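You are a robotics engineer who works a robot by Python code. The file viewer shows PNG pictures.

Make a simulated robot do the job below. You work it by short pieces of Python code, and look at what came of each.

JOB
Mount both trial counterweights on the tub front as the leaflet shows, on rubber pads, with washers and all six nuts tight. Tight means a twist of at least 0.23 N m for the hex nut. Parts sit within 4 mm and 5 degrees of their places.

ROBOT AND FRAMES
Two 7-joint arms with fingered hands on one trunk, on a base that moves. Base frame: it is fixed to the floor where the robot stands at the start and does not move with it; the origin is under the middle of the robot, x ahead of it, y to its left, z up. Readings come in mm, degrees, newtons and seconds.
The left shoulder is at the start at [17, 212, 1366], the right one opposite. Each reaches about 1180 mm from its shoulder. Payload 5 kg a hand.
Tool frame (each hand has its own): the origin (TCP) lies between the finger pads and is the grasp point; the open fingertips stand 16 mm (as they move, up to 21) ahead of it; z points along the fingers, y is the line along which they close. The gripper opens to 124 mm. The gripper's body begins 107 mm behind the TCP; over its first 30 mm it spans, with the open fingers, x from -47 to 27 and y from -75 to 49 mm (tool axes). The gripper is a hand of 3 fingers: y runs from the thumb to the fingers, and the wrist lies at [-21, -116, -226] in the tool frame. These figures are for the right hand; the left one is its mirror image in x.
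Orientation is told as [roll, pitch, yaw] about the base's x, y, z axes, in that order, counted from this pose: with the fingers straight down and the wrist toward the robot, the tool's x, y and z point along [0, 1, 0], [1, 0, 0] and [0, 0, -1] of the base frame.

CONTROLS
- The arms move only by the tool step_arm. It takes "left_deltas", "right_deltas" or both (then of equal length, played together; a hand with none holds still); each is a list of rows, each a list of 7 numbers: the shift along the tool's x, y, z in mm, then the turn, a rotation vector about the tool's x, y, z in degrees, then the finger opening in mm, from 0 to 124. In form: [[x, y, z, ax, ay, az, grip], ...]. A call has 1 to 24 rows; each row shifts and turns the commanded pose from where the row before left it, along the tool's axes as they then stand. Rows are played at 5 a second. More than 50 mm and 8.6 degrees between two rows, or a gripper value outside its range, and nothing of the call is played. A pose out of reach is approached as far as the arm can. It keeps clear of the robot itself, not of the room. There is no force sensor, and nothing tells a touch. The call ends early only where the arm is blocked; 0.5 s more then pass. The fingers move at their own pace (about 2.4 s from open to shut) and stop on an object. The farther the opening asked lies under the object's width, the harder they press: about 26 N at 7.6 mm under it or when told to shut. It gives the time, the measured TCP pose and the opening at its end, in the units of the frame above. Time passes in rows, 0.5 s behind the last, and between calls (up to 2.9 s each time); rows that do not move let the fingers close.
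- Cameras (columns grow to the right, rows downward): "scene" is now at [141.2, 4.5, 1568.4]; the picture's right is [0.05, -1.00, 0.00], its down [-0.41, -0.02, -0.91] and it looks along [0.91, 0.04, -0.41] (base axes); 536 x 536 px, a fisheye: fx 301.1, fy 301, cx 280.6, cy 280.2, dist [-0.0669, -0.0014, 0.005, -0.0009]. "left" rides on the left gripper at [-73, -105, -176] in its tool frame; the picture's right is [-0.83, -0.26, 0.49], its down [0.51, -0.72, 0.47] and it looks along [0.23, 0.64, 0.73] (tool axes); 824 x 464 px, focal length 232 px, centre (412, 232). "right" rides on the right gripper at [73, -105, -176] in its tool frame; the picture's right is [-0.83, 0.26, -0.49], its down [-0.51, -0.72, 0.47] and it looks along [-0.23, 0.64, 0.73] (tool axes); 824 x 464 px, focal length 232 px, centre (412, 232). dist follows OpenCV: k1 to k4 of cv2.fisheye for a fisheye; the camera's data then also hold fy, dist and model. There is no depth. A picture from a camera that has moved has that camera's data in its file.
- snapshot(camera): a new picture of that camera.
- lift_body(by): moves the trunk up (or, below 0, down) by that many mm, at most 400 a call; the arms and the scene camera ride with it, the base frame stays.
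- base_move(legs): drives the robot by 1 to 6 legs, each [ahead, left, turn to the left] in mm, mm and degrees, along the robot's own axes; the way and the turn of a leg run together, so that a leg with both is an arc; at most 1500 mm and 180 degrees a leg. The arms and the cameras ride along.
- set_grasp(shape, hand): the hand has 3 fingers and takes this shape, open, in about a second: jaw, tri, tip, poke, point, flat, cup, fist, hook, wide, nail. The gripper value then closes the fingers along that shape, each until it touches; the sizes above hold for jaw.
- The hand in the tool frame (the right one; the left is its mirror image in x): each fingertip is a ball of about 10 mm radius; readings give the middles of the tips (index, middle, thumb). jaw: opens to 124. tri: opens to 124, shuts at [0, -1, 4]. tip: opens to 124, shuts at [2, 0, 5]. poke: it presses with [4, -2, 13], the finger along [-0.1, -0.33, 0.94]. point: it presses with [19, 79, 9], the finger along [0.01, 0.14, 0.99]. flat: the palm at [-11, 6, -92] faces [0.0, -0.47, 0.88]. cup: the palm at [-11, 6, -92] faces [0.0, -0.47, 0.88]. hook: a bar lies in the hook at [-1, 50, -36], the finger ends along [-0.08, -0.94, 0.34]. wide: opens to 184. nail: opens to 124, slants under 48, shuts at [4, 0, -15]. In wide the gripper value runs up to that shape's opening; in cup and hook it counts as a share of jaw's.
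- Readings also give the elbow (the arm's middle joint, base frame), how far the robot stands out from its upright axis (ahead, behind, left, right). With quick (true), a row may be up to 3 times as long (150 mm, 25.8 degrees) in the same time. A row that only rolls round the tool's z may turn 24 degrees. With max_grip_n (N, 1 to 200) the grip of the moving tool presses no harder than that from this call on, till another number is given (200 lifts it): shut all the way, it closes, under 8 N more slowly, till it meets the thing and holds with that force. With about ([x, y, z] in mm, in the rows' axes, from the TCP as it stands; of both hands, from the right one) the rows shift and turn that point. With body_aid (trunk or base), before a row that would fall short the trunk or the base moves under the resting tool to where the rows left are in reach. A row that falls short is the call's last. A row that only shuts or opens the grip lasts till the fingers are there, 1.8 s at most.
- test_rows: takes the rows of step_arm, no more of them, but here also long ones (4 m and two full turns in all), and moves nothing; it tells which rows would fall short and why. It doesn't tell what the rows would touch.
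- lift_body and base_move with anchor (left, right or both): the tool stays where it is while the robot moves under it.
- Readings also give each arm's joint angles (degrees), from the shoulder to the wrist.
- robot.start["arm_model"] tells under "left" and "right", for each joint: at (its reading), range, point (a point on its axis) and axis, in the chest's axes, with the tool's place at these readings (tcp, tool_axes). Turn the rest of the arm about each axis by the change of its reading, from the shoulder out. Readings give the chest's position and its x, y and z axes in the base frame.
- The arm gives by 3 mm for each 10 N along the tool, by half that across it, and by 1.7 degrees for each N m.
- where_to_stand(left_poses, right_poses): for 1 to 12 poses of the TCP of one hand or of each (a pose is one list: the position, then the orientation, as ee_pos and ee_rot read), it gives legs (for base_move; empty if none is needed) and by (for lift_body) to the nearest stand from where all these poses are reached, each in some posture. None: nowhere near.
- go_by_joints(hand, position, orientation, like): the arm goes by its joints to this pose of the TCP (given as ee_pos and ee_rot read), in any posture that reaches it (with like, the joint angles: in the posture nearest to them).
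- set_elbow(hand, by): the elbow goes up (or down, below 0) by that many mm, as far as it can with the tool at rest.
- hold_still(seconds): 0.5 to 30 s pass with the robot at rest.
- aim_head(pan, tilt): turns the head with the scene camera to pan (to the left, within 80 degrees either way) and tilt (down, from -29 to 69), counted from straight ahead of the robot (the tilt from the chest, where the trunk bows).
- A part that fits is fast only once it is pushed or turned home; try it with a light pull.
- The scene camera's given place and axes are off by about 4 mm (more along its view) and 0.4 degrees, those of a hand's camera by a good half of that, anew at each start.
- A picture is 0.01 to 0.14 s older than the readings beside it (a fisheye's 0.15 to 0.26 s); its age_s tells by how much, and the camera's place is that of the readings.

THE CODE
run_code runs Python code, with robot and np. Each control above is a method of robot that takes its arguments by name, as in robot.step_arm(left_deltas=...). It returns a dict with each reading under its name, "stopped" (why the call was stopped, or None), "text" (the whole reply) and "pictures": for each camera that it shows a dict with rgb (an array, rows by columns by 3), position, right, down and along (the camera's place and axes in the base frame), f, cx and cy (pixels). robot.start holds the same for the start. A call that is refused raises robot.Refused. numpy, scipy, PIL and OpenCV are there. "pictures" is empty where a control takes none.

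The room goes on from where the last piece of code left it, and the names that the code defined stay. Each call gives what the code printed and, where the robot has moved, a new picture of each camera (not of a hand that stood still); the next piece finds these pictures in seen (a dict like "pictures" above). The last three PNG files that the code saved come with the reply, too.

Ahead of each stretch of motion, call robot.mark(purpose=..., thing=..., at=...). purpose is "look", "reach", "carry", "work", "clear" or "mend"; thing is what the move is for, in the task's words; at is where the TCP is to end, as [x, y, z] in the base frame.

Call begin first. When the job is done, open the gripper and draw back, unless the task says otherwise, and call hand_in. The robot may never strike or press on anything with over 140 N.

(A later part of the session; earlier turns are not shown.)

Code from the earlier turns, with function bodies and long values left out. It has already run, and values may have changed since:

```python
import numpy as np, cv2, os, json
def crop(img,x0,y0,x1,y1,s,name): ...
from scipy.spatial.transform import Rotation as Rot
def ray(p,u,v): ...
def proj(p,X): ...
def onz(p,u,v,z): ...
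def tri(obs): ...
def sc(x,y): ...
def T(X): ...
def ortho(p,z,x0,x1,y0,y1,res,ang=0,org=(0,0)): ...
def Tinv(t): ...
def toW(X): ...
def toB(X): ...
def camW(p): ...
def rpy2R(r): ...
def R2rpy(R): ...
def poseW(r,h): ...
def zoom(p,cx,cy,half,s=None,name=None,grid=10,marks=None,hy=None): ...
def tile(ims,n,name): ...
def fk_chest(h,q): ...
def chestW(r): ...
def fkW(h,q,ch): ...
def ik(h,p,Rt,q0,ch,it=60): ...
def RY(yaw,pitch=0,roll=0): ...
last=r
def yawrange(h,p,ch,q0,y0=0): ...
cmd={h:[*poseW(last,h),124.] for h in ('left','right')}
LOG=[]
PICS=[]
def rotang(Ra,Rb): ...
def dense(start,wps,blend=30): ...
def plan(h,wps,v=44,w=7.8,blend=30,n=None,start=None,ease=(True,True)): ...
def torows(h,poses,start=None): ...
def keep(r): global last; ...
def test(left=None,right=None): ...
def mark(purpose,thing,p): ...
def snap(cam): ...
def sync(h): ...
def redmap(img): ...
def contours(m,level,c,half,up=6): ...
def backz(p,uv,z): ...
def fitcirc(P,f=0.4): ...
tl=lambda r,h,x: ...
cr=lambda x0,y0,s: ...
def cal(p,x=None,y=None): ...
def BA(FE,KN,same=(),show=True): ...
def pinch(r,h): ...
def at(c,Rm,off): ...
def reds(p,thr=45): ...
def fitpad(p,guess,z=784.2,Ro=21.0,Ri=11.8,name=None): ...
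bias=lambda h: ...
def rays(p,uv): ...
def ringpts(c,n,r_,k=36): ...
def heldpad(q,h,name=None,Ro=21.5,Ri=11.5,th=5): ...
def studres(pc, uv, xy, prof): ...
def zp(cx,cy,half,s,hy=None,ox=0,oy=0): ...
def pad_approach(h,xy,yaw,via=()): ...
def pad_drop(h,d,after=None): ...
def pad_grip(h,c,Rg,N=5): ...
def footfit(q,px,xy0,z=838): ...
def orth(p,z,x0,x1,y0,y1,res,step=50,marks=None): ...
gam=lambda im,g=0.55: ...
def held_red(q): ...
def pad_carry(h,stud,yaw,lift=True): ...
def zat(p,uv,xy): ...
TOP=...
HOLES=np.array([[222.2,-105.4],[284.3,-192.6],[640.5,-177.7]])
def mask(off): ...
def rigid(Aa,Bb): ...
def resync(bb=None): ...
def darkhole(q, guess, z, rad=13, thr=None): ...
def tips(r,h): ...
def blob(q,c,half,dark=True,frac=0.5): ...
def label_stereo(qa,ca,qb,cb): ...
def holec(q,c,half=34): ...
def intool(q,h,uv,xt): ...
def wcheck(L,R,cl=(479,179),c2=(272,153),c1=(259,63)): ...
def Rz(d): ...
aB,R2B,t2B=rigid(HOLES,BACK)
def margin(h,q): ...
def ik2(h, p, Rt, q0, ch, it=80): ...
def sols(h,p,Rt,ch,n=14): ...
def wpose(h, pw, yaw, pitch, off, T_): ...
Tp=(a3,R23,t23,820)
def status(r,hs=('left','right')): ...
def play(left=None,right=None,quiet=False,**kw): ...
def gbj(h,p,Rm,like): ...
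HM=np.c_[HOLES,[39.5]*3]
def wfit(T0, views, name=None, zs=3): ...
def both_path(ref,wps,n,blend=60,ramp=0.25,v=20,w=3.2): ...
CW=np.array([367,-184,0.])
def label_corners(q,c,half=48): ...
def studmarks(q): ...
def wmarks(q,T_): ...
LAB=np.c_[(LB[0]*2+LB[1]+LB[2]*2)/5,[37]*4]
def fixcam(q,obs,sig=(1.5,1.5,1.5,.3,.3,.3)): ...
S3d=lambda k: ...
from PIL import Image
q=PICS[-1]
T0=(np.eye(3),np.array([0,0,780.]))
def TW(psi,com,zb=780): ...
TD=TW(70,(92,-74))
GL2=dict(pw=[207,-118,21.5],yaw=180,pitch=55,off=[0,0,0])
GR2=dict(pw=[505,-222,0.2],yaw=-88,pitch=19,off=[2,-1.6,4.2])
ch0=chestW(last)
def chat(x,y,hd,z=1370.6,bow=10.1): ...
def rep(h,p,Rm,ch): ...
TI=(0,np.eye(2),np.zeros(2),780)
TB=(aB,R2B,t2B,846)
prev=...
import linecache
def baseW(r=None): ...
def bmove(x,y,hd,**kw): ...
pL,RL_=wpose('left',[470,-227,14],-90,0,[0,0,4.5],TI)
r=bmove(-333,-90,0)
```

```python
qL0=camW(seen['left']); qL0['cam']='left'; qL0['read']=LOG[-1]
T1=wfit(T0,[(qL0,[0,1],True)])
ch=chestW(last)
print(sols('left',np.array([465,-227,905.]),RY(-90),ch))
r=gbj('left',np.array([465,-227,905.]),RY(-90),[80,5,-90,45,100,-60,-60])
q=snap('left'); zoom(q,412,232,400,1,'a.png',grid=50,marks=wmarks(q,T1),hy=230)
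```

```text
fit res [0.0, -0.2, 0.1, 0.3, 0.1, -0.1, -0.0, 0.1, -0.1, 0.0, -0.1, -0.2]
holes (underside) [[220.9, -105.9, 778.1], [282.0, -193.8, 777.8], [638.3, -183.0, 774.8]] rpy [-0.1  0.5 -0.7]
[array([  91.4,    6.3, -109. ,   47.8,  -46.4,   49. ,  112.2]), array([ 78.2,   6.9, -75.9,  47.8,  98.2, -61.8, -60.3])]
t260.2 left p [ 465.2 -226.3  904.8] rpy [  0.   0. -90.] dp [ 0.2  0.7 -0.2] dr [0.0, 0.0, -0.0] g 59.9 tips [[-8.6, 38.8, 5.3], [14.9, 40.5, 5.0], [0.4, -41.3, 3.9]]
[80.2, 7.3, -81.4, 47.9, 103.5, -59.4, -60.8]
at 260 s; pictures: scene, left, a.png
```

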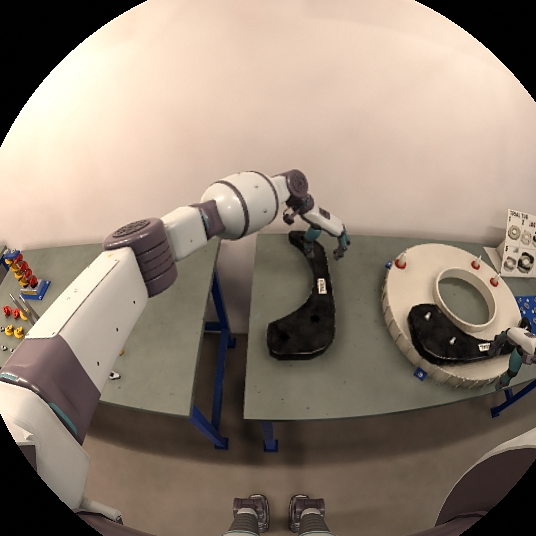

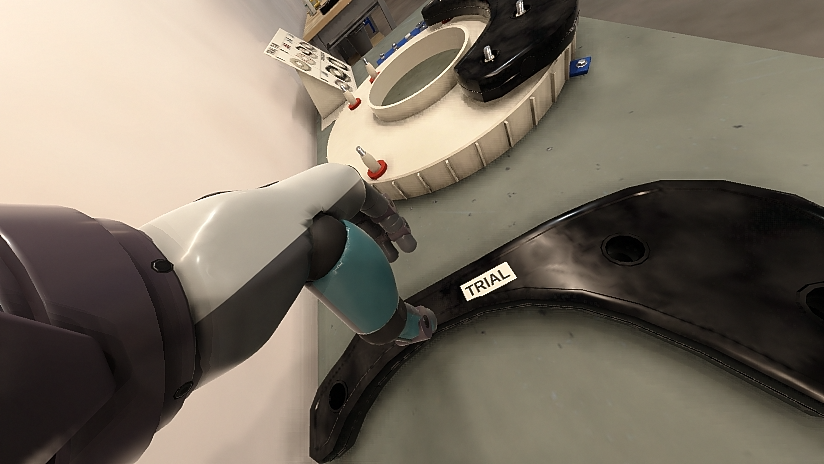

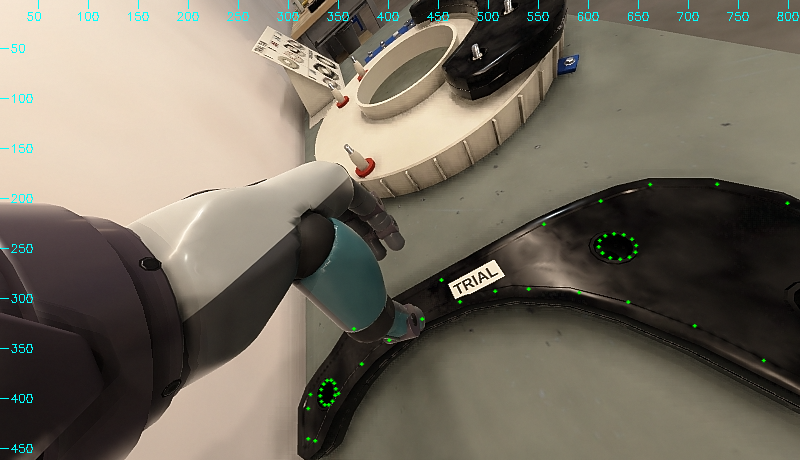

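```python
qs=snap('scene')
T1=wfit(T0,[(qL0,[0,1],True),(q,[1,2],True),(qs,[0,1],False)])
ks=sorted([k for k in linecache.cache if k.startswith('code')],key=lambda s:int(s[4:]))
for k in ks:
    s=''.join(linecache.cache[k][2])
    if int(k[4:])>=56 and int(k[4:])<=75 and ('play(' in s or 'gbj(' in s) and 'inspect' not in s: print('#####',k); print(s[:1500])
```

```text
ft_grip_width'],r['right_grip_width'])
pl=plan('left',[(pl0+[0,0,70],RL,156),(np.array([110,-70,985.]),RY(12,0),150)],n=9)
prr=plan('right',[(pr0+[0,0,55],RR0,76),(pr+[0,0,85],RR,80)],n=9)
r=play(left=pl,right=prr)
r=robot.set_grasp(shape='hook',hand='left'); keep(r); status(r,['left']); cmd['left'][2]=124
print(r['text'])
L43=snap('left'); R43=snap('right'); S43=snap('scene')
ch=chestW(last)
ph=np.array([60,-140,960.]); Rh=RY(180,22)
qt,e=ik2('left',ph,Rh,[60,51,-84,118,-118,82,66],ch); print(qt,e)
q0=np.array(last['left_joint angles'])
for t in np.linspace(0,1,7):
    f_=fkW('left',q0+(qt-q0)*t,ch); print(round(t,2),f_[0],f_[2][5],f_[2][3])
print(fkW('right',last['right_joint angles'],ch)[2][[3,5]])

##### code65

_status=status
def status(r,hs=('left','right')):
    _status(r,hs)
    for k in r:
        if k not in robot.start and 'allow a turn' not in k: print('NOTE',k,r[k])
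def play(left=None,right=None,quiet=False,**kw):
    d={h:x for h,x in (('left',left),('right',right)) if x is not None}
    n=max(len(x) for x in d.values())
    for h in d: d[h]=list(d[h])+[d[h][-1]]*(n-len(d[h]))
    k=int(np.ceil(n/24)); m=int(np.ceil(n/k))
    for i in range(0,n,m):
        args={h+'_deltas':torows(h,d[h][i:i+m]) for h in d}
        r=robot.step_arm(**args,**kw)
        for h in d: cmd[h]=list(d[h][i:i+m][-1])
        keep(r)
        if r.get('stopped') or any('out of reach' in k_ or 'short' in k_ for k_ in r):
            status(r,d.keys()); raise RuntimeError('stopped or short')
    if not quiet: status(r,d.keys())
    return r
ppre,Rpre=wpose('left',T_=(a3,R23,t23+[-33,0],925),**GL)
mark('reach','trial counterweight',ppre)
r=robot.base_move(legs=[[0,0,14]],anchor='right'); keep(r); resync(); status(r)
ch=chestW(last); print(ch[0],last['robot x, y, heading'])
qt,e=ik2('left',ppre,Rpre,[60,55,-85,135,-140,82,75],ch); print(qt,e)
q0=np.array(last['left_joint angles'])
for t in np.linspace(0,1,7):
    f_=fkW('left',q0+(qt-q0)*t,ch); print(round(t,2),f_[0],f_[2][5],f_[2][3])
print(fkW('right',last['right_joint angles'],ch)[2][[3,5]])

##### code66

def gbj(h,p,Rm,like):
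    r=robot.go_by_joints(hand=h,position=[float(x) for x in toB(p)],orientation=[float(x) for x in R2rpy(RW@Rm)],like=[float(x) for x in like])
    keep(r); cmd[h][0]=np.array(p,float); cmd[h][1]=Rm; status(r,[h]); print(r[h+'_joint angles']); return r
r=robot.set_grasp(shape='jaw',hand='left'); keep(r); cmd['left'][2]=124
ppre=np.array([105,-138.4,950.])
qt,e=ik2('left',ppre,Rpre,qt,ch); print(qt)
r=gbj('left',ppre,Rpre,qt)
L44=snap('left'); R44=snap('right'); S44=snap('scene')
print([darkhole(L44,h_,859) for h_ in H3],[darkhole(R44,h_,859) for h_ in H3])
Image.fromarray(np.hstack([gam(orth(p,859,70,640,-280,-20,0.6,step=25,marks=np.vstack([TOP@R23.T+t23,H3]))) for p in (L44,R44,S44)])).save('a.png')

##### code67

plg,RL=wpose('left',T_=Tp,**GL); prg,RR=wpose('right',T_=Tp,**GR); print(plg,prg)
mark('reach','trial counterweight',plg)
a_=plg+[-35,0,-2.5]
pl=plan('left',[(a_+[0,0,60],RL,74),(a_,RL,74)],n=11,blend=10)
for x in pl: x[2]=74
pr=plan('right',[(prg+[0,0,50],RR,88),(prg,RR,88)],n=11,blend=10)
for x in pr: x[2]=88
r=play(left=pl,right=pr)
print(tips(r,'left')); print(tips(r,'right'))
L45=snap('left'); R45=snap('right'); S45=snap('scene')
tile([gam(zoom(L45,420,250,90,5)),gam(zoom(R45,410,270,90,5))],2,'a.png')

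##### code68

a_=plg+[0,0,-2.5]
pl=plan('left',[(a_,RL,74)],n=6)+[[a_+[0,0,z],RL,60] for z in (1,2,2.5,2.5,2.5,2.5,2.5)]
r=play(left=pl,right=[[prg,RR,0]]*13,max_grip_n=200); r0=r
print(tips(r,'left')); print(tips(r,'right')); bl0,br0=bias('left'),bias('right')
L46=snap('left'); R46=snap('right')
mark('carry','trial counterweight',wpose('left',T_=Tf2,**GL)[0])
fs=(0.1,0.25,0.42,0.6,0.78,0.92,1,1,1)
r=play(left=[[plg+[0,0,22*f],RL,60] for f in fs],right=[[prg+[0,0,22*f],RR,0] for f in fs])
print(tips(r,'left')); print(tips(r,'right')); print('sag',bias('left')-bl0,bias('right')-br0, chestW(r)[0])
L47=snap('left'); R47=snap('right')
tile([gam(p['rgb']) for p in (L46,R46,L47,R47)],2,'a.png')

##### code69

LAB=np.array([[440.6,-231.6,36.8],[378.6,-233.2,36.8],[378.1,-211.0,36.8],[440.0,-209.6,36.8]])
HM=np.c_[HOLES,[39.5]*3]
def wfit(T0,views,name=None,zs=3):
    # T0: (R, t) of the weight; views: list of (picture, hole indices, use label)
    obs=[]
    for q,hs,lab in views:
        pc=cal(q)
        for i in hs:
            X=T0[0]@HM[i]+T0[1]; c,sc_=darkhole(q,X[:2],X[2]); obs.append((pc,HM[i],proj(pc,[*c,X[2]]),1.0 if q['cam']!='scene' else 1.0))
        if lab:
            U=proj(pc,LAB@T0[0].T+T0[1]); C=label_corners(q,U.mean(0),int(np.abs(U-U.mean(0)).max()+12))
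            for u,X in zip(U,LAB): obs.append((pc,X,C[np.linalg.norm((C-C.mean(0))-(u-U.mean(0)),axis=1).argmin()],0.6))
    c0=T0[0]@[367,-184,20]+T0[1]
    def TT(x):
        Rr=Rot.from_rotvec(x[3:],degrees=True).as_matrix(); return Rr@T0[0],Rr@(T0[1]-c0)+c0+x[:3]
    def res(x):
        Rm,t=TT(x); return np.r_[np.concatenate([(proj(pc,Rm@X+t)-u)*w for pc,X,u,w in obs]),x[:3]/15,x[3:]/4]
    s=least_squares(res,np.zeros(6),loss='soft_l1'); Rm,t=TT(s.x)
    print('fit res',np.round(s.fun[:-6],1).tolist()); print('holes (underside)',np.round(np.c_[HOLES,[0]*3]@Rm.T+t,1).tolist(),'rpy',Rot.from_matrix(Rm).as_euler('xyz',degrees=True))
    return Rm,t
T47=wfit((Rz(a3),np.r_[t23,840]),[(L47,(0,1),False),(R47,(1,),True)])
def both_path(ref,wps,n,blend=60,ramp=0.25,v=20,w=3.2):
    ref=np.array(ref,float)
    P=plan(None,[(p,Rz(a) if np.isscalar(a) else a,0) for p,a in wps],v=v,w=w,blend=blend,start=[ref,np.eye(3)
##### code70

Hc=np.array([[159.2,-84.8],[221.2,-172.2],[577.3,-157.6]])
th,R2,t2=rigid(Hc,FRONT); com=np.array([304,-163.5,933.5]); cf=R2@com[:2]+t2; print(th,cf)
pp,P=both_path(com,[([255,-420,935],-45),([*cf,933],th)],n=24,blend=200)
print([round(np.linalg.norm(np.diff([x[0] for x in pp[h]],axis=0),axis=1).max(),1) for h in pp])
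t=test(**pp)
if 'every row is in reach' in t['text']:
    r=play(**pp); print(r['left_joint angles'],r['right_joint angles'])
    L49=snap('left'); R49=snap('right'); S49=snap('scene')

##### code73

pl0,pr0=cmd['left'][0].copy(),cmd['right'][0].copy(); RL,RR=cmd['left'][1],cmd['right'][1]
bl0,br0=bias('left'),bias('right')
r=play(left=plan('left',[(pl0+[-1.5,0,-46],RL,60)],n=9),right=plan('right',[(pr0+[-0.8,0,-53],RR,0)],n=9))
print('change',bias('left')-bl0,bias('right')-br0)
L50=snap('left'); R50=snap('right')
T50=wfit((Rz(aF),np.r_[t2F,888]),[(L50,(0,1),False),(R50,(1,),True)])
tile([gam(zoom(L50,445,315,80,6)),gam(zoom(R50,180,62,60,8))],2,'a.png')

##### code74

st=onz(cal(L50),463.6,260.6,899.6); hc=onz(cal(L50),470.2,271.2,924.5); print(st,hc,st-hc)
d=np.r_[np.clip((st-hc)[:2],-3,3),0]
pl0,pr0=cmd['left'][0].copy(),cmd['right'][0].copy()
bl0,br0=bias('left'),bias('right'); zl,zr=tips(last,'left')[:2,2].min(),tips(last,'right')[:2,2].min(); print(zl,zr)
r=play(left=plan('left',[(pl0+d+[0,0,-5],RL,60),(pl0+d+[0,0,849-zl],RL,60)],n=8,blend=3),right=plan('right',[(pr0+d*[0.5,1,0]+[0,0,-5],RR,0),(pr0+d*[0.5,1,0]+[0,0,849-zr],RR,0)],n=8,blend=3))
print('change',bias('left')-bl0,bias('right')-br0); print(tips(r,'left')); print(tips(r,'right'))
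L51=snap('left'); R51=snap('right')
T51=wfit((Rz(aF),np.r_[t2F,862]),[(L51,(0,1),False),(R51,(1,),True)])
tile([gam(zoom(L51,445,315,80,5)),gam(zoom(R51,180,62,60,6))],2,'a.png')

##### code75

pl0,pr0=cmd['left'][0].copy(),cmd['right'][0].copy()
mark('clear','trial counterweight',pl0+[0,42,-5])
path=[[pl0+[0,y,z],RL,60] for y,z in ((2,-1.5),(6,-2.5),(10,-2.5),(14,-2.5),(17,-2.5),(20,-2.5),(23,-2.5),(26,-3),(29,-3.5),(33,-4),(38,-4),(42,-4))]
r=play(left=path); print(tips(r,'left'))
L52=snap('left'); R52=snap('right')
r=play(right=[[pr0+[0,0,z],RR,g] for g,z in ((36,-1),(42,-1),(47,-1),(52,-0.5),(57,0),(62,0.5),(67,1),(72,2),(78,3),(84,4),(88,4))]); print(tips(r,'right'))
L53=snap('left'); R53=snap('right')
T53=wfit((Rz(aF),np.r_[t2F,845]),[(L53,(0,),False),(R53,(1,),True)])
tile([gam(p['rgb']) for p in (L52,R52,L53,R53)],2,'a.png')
at 260 s; pictures: none, as the robot has not moved
```

```python
print(np.round(np.c_[HOLES,[0]*3]@T1[0].T+T1[1],1),Rot.from_matrix(T1[0]).as_euler('xyz',degrees=True))
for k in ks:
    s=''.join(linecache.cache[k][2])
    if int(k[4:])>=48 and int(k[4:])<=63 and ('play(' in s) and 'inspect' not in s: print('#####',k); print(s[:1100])
```

```text
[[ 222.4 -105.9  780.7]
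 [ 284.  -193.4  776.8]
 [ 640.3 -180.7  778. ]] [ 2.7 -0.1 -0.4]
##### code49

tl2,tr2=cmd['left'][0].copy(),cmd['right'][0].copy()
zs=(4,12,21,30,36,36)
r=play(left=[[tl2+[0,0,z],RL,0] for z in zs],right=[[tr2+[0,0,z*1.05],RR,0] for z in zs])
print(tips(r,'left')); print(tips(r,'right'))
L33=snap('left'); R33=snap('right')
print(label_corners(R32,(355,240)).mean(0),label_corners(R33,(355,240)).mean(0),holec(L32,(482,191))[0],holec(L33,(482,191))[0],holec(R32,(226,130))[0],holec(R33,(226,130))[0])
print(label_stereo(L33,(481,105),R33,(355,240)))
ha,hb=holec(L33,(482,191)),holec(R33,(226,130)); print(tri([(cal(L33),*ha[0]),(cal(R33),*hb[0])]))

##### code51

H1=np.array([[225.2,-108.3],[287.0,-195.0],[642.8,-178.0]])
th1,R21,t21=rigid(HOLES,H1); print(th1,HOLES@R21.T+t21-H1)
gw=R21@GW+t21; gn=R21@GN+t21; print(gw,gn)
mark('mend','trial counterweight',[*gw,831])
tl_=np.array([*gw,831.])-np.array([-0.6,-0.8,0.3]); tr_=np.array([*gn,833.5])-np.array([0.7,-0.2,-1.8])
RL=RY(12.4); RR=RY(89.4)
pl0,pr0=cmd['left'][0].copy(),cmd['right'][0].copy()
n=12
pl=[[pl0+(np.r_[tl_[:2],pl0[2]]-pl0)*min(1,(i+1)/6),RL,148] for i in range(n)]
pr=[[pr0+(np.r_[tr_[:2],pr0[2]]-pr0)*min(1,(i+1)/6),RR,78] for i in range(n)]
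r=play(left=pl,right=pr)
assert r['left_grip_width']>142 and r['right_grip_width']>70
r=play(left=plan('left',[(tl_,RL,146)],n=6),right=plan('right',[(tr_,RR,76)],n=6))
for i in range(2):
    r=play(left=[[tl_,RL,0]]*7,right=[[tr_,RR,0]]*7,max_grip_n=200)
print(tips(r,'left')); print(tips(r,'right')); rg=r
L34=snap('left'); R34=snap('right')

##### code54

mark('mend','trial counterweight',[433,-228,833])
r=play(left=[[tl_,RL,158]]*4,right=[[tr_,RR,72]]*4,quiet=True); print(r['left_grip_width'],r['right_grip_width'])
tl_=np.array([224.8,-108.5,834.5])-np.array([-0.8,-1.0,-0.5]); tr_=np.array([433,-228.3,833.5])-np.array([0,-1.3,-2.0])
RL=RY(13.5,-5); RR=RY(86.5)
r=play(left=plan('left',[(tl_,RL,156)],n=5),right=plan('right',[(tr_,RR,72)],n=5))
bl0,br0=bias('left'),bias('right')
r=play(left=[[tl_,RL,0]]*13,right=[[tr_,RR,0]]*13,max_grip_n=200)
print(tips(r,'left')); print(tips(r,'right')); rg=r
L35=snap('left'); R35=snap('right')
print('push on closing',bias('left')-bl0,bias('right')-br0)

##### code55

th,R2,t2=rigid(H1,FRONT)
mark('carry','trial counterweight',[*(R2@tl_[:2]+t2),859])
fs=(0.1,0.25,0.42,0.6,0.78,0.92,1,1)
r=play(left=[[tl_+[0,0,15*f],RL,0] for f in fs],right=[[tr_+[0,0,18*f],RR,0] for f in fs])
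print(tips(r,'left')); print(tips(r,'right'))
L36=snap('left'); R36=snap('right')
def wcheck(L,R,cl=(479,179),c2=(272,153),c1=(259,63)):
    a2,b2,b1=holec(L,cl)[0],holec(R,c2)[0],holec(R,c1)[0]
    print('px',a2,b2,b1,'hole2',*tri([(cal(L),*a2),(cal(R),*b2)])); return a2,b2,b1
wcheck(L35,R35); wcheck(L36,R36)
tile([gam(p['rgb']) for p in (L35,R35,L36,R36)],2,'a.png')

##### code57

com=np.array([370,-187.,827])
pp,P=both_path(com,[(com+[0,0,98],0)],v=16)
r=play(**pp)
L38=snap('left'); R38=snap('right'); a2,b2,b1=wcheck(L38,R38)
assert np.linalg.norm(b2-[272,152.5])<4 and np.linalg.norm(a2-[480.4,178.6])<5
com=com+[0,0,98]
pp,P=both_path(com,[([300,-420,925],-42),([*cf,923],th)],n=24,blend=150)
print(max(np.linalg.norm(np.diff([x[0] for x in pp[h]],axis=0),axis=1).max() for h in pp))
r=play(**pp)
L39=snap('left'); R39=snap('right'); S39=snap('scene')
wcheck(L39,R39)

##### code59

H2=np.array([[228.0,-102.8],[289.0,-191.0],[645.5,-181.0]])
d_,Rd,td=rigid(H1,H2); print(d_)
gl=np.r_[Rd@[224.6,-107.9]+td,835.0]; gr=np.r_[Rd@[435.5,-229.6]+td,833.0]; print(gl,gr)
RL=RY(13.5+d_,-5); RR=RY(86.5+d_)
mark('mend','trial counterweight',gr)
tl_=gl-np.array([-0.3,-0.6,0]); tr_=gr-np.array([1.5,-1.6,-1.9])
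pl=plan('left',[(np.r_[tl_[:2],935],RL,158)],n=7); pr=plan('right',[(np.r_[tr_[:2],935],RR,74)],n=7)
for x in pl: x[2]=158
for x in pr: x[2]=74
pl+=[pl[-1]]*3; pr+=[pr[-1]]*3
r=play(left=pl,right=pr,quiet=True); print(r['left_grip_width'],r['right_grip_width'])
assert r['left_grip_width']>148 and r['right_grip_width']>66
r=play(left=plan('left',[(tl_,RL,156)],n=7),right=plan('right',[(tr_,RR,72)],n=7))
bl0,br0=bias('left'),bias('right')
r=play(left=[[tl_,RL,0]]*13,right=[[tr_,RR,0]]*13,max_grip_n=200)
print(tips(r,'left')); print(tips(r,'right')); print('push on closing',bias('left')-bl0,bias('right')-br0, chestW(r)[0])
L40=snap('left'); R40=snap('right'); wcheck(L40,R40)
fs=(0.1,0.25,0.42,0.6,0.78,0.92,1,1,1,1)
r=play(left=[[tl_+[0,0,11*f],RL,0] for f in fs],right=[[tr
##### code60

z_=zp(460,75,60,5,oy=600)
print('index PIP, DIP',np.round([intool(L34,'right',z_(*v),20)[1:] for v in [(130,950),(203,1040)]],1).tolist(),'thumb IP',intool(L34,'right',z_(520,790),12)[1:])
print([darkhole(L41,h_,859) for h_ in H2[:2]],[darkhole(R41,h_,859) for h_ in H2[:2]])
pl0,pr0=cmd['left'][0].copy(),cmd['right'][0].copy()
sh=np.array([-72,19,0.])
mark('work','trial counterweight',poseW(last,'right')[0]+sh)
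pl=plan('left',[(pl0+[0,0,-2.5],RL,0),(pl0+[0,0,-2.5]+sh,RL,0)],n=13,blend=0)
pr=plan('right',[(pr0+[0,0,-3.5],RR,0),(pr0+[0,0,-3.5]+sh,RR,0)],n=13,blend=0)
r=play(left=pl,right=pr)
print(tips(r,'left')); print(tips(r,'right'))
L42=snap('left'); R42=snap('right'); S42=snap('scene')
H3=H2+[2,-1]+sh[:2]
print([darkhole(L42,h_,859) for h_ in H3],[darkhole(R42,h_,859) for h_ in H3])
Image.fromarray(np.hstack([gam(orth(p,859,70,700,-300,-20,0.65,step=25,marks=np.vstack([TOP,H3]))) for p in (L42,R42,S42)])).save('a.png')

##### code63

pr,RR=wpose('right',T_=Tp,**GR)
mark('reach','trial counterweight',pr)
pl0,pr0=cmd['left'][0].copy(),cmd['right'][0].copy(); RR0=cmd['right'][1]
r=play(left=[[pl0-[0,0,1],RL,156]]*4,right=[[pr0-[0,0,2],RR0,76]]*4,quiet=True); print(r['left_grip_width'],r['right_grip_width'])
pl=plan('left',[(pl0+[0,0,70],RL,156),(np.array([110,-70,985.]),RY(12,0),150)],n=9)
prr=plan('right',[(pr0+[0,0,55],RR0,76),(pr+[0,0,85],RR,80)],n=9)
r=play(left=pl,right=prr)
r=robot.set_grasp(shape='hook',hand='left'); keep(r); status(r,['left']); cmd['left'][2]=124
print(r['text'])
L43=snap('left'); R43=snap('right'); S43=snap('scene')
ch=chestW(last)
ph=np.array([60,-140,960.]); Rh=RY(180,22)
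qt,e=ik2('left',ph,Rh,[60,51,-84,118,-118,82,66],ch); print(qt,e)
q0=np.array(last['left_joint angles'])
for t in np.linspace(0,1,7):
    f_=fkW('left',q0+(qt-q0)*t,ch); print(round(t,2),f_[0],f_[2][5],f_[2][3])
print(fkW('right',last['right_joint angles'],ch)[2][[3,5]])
at 260 s; pictures: none, as the robot has not moved
```

```python
Hn=np.array([[222.4,-105.9],[284.0,-193.4],[640.4,-180.2]])
TI=(*rigid(HOLES,Hn),780); print(TI)
pR,RR=wpose('right',[221.6,-105,15],13.5,-5,[0,0,0],TI)
pL,RL=wpose('left',[470,-226.5,13],-90,0,[0,0,0],TI)
mark('reach','second trial counterweight',pR)
r=robot.set_grasp(shape='wide',hand='right'); keep(r); cmd['right'][2]=184; print(r['right_grip_width'])
pr=plan('right',[(pR+[-10,-40,165],RR,156),(pR+[0,0,70],RR,156),(pR,RR,156)],v=42,blend=70)
n=len(pr)
pl=[[cmd['left'][0],cmd['left'][1],72]]*(n-9)+plan('left',[(pL+[0,0,50],RL,72),(pL,RL,72)],n=9)
for x in pl: x[2]=72
t=test(left=pl,right=pr)
print([np.round(x[0]).tolist() for x in pr])
```

```text
(np.float64(-0.2747821339552992), array([[ 1.,  0.],
       [-0.,  1.]]), array([0.7, 0.6]), 780)
178.1
19 rows: every row is in reach
left fingertips at the last pose, as now bent (base frame): [[1073.0, -4.0, 788.0], [1091.0, 10.0, 788.0], [1027.0, 62.0, 789.0]]
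right fingertips at the last pose, as now bent (base frame): [[835.0, 46.0, 820.0], [857.0, 33.0, 819.0], [726.0, -122.0, 803.0]]
[[16.0, -628.0, 964.0], [28.0, -596.0, 964.0], [44.0, -559.0, 964.0], [59.0, -522.0, 963.0], [74.0, -485.0, 963.0], [89.0, -447.0, 963.0], [104.0, -410.0, 962.0], [119.0, -373.0, 962.0], [134.0, -336.0, 962.0], [149.0, -299.0, 961.0], [165.0, -262.0, 961.0], [180.0, -224.0, 961.0], [195.0, -187.0, 959.0], [208.0, -152.0, 945.0], [216.0, -127.0, 916.0], [220.0, -113.0, 878.0], [222.0, -106.0, 839.0], [222.0, -105.0, 809.0], [222.0, -105.0, 795.0]]
at 261 s; pictures: scene, right
```

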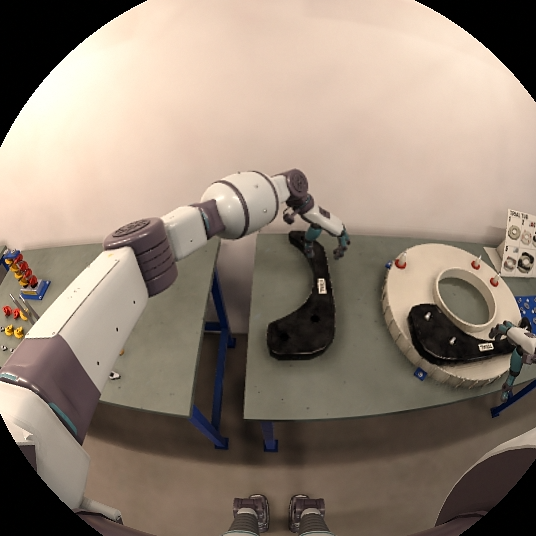

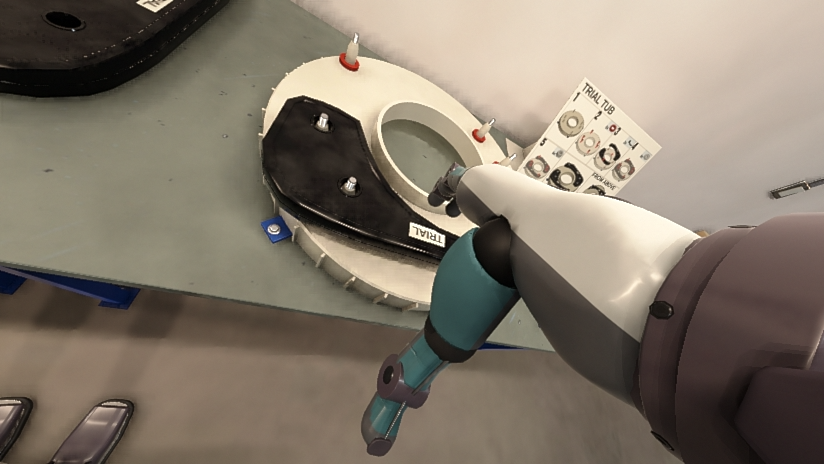

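```python
pR[2]=802; pL[2]=800
pr=plan('right',[(pR+[-10,-40,158],RR,156),(pR+[0,0,70],RR,156),(pR,RR,156)],v=42,blend=70)
for x in pr: x[2]=156
n=len(pr)
pl=[[cmd['left'][0],cmd['left'][1],72]]*(n-9)+plan('left',[(pL+[0,0,50],RL,72),(pL,RL,72)],n=9)
for x in pl: x[2]=72
r=play(left=pl,right=pr)
print(tips(r,'left')); print(tips(r,'right')); print(r['left_joint angles'],r['right_joint angles'],chestW(r)[0])
L60=snap('left'); R60=snap('right')
T1=(Rz(TI[0]),np.r_[TI[2],780])
tile([zoom(p,412,232,400,1,grid=50,marks=wmarks(p,T1),hy=230) for p in (L60,R60)],1,'a.png')
```

```text
t265.9 left p [ 468.5 -228.9  800.4] rpy [  0.1   0.  -90. ] dp [-1.2 -0.7  0.4] dr [-0.0, -0.1, 0.27] g 69.4 tips [[-7.6, 45.4, 5.0], [15.2, 44.8, 3.9], [-0.1, -47.3, 3.9]]
t265.9 right p [ 223.1 -106.9  800.8] rpy [ 0.2 -4.9 13. ] dp [ 1.3 -1.4 -1.2] dr [0.17, 0.14, -0.21] g 155.0 tips [[8.7, 88.0, -5.4], [-16.1, 88.6, -5.3], [0.1, -88.5, -7.1]]
[[ 460.9 -274.3  795.4]
 [ 483.7 -273.7  796.5]
 [ 468.4 -181.6  796.5]]
[[ 306.1  -78.8  813.7]
 [ 312.3 -102.8  813.6]
 [ 136.6 -126.8  800.3]]
[74.0, -1.4, -77.4, 28.7, 103.2, -58.5, -75.1] [16.5, 17.9, -35.0, 113.9, 0.0, -70.4, 28.3] [-338.6  -90.2 1370.6]
at 266 s; pictures: scene, right, left, a.png
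```

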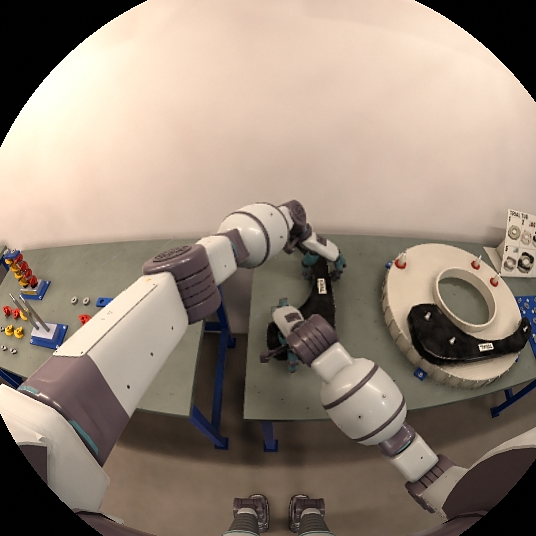

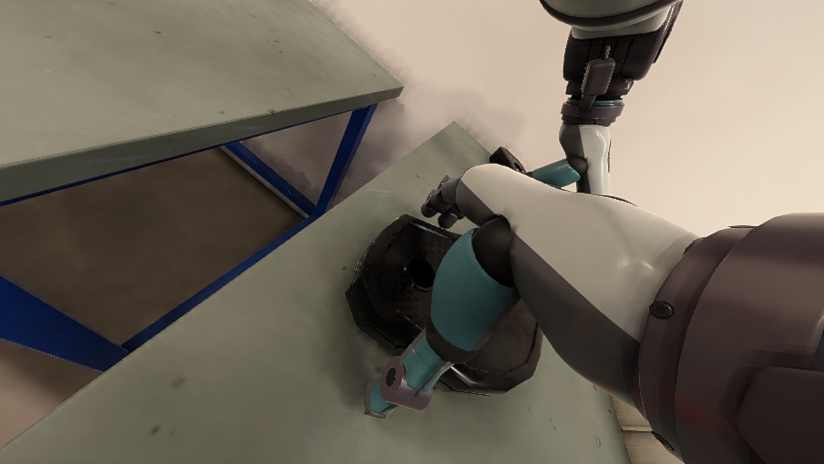

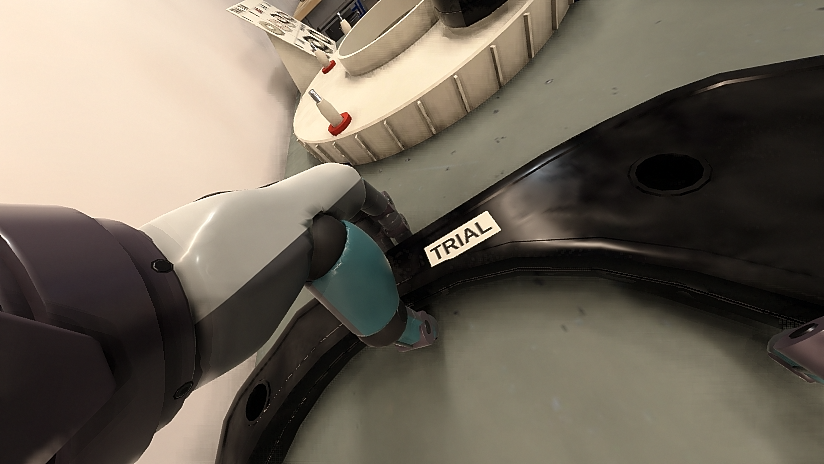

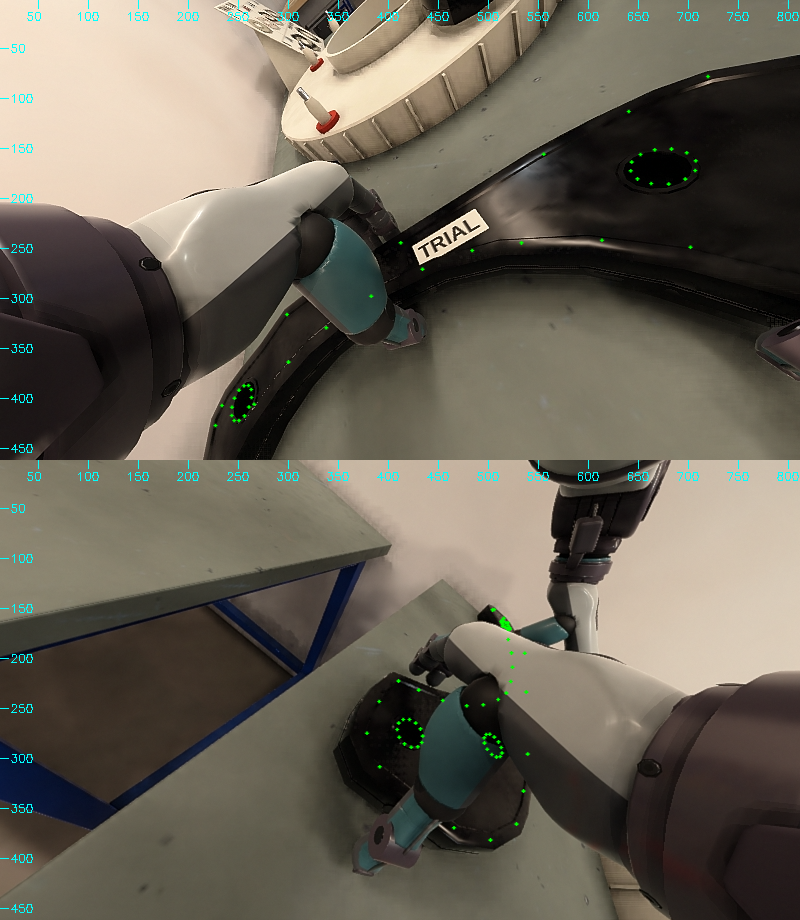

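```python
pl0,pr0=cmd['left'][0].copy(),cmd['right'][0].copy()
bl0,br0=bias('left'),bias('right')
r=play(left=[[pl0+[0.6,0.4,0],RL,0]]*13,right=[[pr0+[-0.6,0.8,1],RR,0]]*13,max_grip_n=200)
print(tips(r,'left')); print(tips(r,'right')); print('push',bias('left')-bl0,bias('right')-br0)
L61=snap('left'); R61=snap('right')
T61=wfit(T1,[(L61,[1,2],True),(R61,[0],False)])
assert 100<r['right_grip_width']<130 and 40<r['left_grip_width']<56
mark('carry','second trial counterweight',wpose('right',[221.6,-105,22],13.5,-5,[0,0,0],TD)[0])
com=np.r_[TI[1]@CW[:2]+TI[2],800]
pp,P=both_path(com,[([205,-130,800],42)],n=22)
for h,dz in (('left',7),('right',6)):
    pp[h]=[[cmd[h][0]+[0,0,dz*f],cmd[h][1],0] for f in (0.4,0.85)]+[[x[0]+[0,0,dz],x[1],0] for x in pp[h]]
t=test(**pp)
if 'every row is in reach' in t['text']:
    r=play(**pp); print(tips(r,'left')); print(tips(r,'right')); print(r['left_joint angles'],r['right_joint angles'])
    L62=snap('left'); R62=snap('right'); S62=snap('scene')
    Tm=TW(42+TI[0],(205,-130)); T62=wfit((Rz(Tm[0]),np.r_[Tm[2],780]),[(L62,[1,2],True),(R62,[0],False)]); print(T62[0]@CW+T62[1])
    tile([zoom(p,412,232,400,1,grid=50,marks=wmarks(p,T62),hy=230) for p in (L62,R62)],1,'a.png')
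```

```text
t268.6 left p [ 470.  -229.   799.9] rpy [  0.1  -0.1 -90.2] dp [-0.2 -1.3 -0.1] dr [-0.1, -0.1, 0.07] g 45.4 tips [[-8.7, 33.6, 5.1], [15.8, 33.7, 4.9], [-0.1, -32.8, 3.3]]
t268.6 right p [ 221.8 -103.8  802.2] rpy [ 0.2 -5.4 12.9] dp [ 0.6  0.9 -0.8] dr [0.28, -0.34, -0.31] g 123.5 tips [[9.2, 73.3, 2.6], [-13.5, 77.2, 1.4], [-0.1, -66.6, 2.7]]
[[ 461.2 -262.6  794.8]
 [ 485.7 -262.8  795.1]
 [ 470.  -196.3  796.5]]
[[ 291.1  -78.5  806.5]
 [ 299.9  -99.8  808. ]
 [ 157.5 -118.6  793.2]]
push [ 1.  -0.6 -0.5] [-0.7  2.3  0.4]
fit res [1.1, 0.4, -0.1, -0.8, -0.9, 0.4, -0.3, 0.1, 0.1, 0.9, -0.5, 1.1, 5.5, 15.7]
holes (underside) [[224.3, -109.5, 773.1], [285.3, -197.3, 777.5], [641.7, -186.7, 776.8]] rpy [-2.9 -0.  -0.7]
24 rows: every row is in reach
left fingertips at the last pose, as now bent (base frame): [[877.0, 15.0, 802.0], [880.0, 40.0, 802.0], [812.0, 33.0, 804.0]]
right fingertips at the last pose, as now bent (base frame): [[675.0, -131.0, 812.0], [698.0, -124.0, 813.0], [699.0, -269.0, 799.0]]
t273.7 left p [311.7 -90.8 802.5] rpy [  0.2   0.  -48.3] dp [ 1.4  1.7 -4.5] dr [0.13, -0.15, -0.03] g 44.1 tips [[-8.4, 34.4, 4.7], [15.8, 33.7, 4.9], [0.5, -32.1, 3.2]]
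t273.7 right p [  45.1 -166.   806.4] rpy [ 0.1 -4.6 55. ] dp [ 2.2  1.6 -2.6] dr [-0.27, 0.31, -0.22] g 116.2 tips [[8.5, 70.8, 3.2], [-15.4, 75.5, 2.3], [-2.2, -65.6, 3.6]]
[[ 328.3 -122.   797.8]
 [ 345.9 -105.4  797.7]
 [ 290.7  -66.5  799.3]]
[[  78.8 -103.1  808.9]
 [ 101.  -113.1  810.1]
 [   9.6 -220.6  797.5]]
[70.0, 36.0, -91.1, 95.7, 48.4, -39.5, 23.9] [11.1, 47.4, -42.0, 129.4, 34.2, -51.8, -0.2]
fit res [1.1, 0.4, -0.1, -0.8, -1.0, 0.4, -0.3, 0.1, 0.2, 1.0, -0.6, 1.2, 5.4, 11.9]
holes (underside) [[50.9, -169.2, 773.4], [155.3, -192.1, 777.7], [409.5, 57.9, 776.3]] rpy [-2.9  0.1 42.1]
[ 210.9 -130.3  777.1]
at 274 s; pictures: scene, right, left, a.png
```

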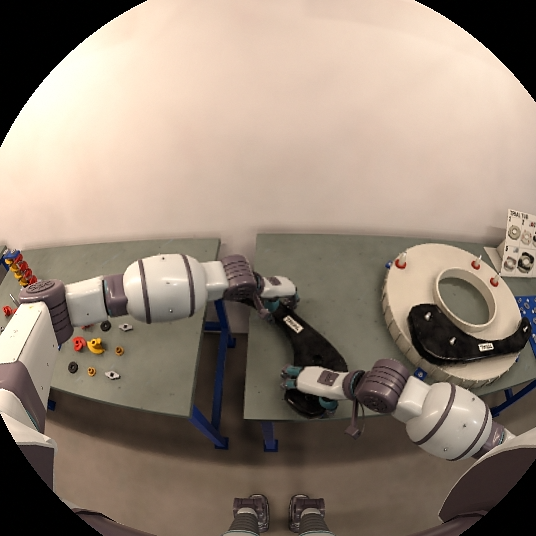

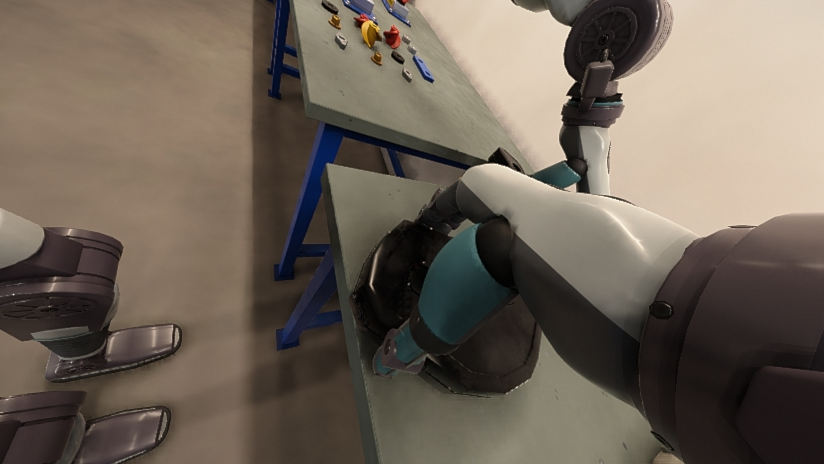

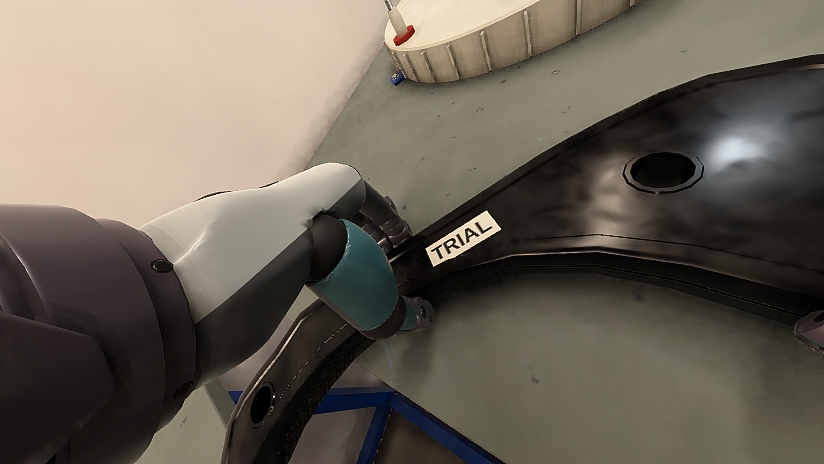

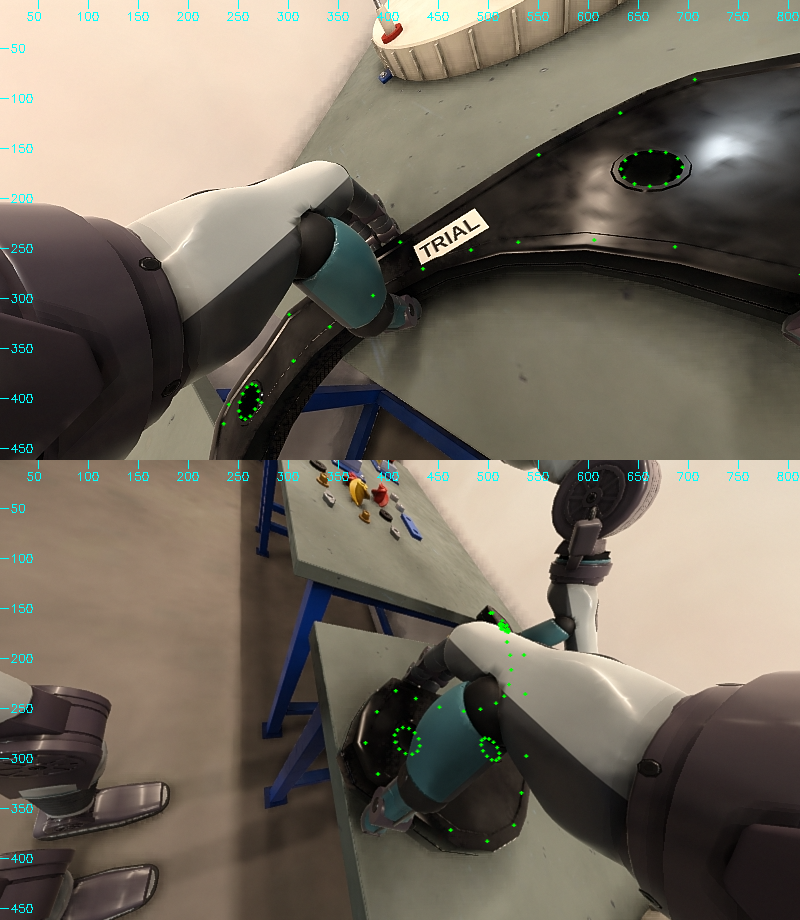

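```python
def wflat(T_,views,zb=780):
    R0,t0=Rz(T_[0]),np.r_[T_[2],zb]; obs=[]
    for q,hs,lab in views:
        pc=cal(q)
        for i in hs:
            X=R0@HM[i]+t0; c,sc_=darkhole(q,X[:2],X[2]); obs.append((HM[i][:2],c,1.0))
        if lab:
            U=proj(pc,LAB@R0.T+t0); C=label_corners(q,U.mean(0),int(np.abs(U-U.mean(0)).max()+12))
            obs.append((LAB.mean(0)[:2],np.mean([onz(pc,*c_,zb+37)[:2] for c_ in C],0),1.0))
    A_=np.array([o[0] for o in obs]); B_=np.array([o[1] for o in obs]); a_,R2_,t2_=rigid(A_,B_)
    print('psi',round(a_,2),'com',np.round(R2_@CW[:2]+t2_,1).tolist(),'res',np.round(A_@R2_.T+t2_-B_,1).tolist()); return (a_,R2_,t2_,zb)
Tn=wflat(TW(42,(208,-128)),[(L62,[1,2],True)])
edge=[(x,0) for x in range(0,500,25)]+[(0,y) for y in range(-300,0,25)]
mk=np.vstack([TOP@Tn[1].T+Tn[2]])
Image.fromarray(np.hstack([orth(p,780,-60,520,-300,300,1.0,marks=edge) for p in (L62,R62)]+[orth(S62,748,-60,520,-300,300,1.0,marks=[(x,146) for x in range(0,500,25)])])).save('a.png')
```

```text
psi 42.53 com [208.0, -129.6] res [[-2.2, -2.9], [3.0, 2.7], [-0.8, 0.2]]
at 274 s; pictures: a.png
```

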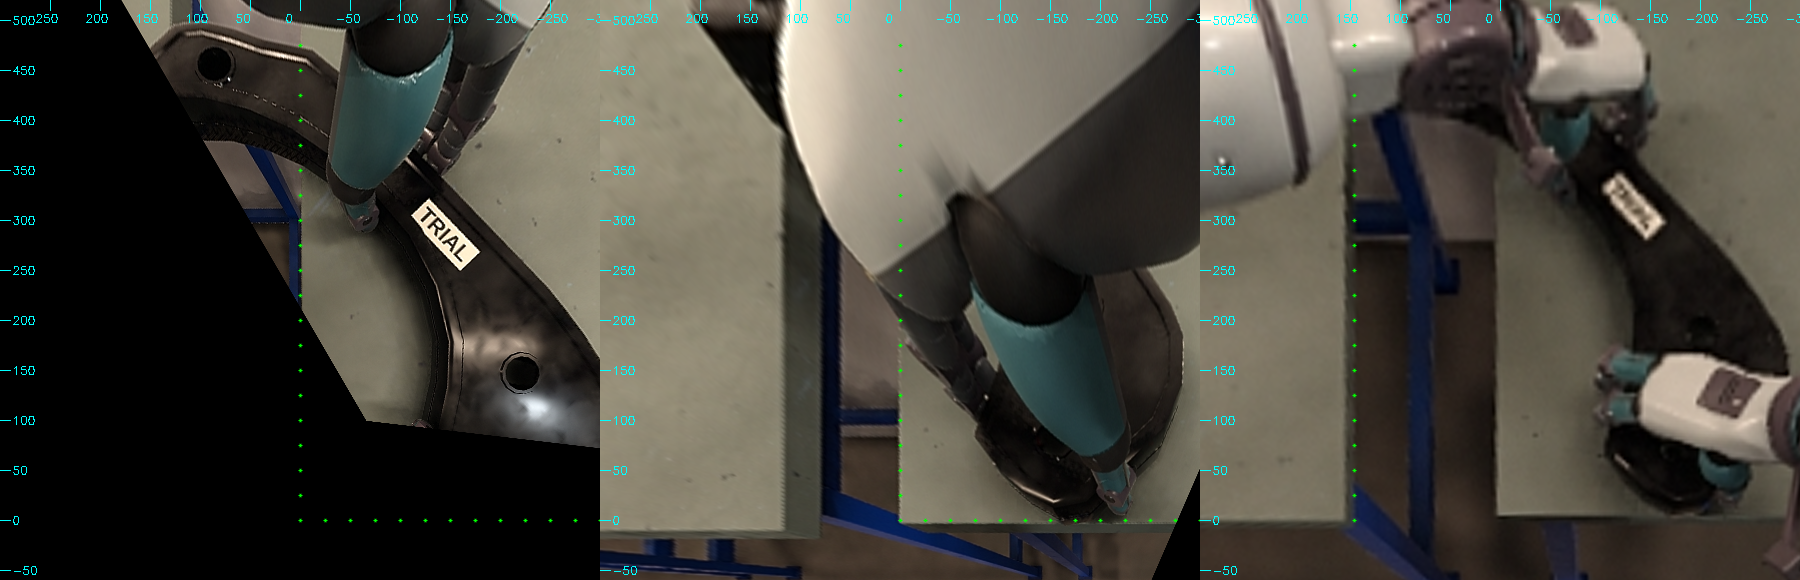

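```python
com=np.r_[208,-129.6,800]
pp,P=both_path(com,[([92.5,-72,800],27.7)],n=16)
t=test(**pp)
if 'every row is in reach' in t['text']:
    for h,dz in (('left',-4.5),('right',-3)): pp[h]+=[[pp[h][-1][0]+[0,0,dz],pp[h][-1][1],0]]
    r=play(**pp); print(tips(r,'left')); print(tips(r,'right')); print(r['left_joint angles'],r['right_joint angles'])
    L63=snap('left'); R63=snap('right'); S63=snap('scene')
    Tn=wflat(TW(70,(94,-71)),[(L63,[1,2],True)])
    mk=np.vstack([TOP@Tn[1].T+Tn[2],HOLES@Tn[1].T+Tn[2]])
    Image.fromarray(np.hstack([gam(orth(p,818,-120,300,-300,300,0.9,marks=mk),0.7) for p in (L63,R63,S63)])).save('a.png')
```

```text
16 rows: every row is in reach
left fingertips at the last pose, as now bent (base frame): [[705.0, 14.0, 802.0], [695.0, 37.0, 802.0], [639.0, -1.0, 804.0]]
right fingertips at the last pose, as now bent (base frame): [[595.0, -212.0, 811.0], [612.0, -195.0, 812.0], [680.0, -319.0, 799.0]]
t277.3 left p [169.5   8.7 802.7] rpy [  0.1  -0.1 -20.7] dp [3.7 0.3 0.2] dr [0.06, -0.13, -0.13] g 44.3 tips [[-8.4, 34.4, 4.7], [14.9, 34.2, 5.1], [-0.7, -31.3, 3.2]]
t277.3 right p [ -34.3 -182.3  808.9] rpy [ 0.1 -4.1 83.1] dp [1.7 0.1 2.9] dr [-0.88, 0.21, 0.18] g 117.0 tips [[8.4, 67.7, 4.0], [-16.3, 74.5, 3.5], [-2.3, -67.5, 4.3]]
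[[198.7 -11.3 798. ]
 [206.8  10.6 797.7]
 [140.   19.1 799.4]]
[[ -34.5 -114.   809.8]
 [  -9.2 -110.2  810.7]
 [ -40.1 -249.1  799.8]]
[52.3, 51.1, -82.2, 121.2, 15.9, -59.3, 62.7] [18.7, 57.4, -53.1, 131.0, 57.3, -47.7, -29.3]
psi 70.59 com [95.3, -76.3] res [[-0.3, -3.3], [1.4, 3.8], [-1.1, -0.5]]
at 277 s; pictures: scene, right, left
```

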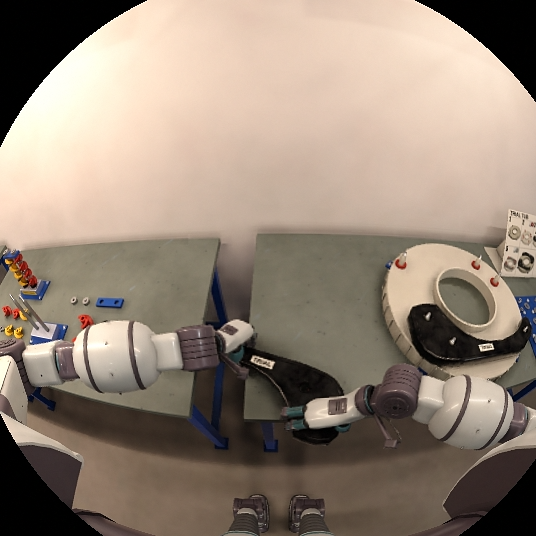

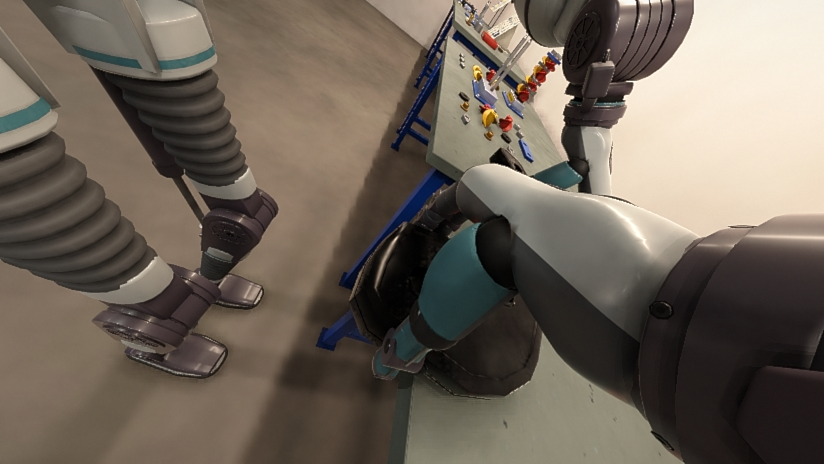

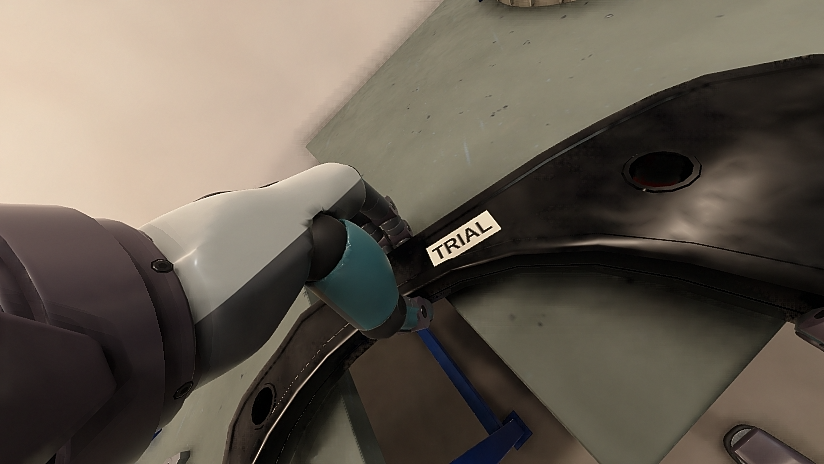

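```python
Image.fromarray(np.hstack([gam(orth(p,817,-120,300,-300,300,0.9,marks=mk),0.7) for p in (L63,R63,S63)])).save('b.png')
GR2=dict(pw=[510,-221.5,0.2],yaw=-87,pitch=19,off=[2,-1.6,4.2])
pl,RL=wpose('left',T_=Tn,**GR2); pr,RR=wpose('right',T_=Tn,**GL2)
print(pl,R2rpy(RL)); print(np.array([[-9,53,4.5],[15.5,53,4.7],[0,-55,4]])@RL.T+pl)
print(pr,R2rpy(RR)); print(np.array([[9,39,5.3],[-15,40.5,5],[0,-41.3,4]])@RR.T+pr)
# what the front weight's deep grip looked like in the weight's frame
for l in LOG:
    if 215<l['t']<245: print(l['t'],l['right_grip_width'],np.round(tips(l,'right')).tolist())
print(Tp)
```

```text
[180.4  43.4 783.7] [  0.   19.  -16.4]
[[224.5  21.  762.1]
 [231.4  44.5 762. ]
 [129.3  58.4 797.8]]
[ -20.1 -205.3  801.5] [   0.    55.  -109.4]
[[ -17.6 -225.3  766.5]
 [ -40.6 -218.4  765.5]
 [ -11.1 -179.9  833. ]]
219.7 80.6 [[425.0, -167.0, 887.0], [449.0, -166.0, 887.0], [436.0, -261.0, 918.0]]
222.9 89.9 [[426.0, -165.0, 800.0], [451.0, -163.0, 801.0], [440.0, -267.0, 838.0]]
226.0 38.8 [[429.0, -192.0, 809.0], [453.0, -195.0, 810.0], [439.0, -247.0, 830.0]]
228.3 37.8 [[433.0, -190.0, 830.0], [457.0, -192.0, 831.0], [443.0, -244.0, 854.0]]
231.0 38.1 [[432.0, -190.0, 927.0], [456.0, -193.0, 928.0], [442.0, -244.0, 950.0]]
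236.3 37.5 [[127.0, -784.0, 928.0], [124.0, -808.0, 930.0], [73.0, -793.0, 952.0]]
238.5 37.1 [[127.0, -785.0, 875.0], [123.0, -809.0, 876.0], [72.0, -795.0, 898.0]]
240.6 37.3 [[126.0, -786.0, 850.0], [123.0, -810.0, 852.0], [71.0, -796.0, 873.0]]
244.0 37.6 [[125.0, -784.0, 852.0], [120.0, -808.0, 854.0], [73.0, -793.0, 873.0]]
(np.float64(-0.746256649940376), array([[ 1.,  0.],
       [-0.,  1.]]), array([-62. ,  23.3]), 820)
at 277 s; pictures: none, as the robot has not moved
```

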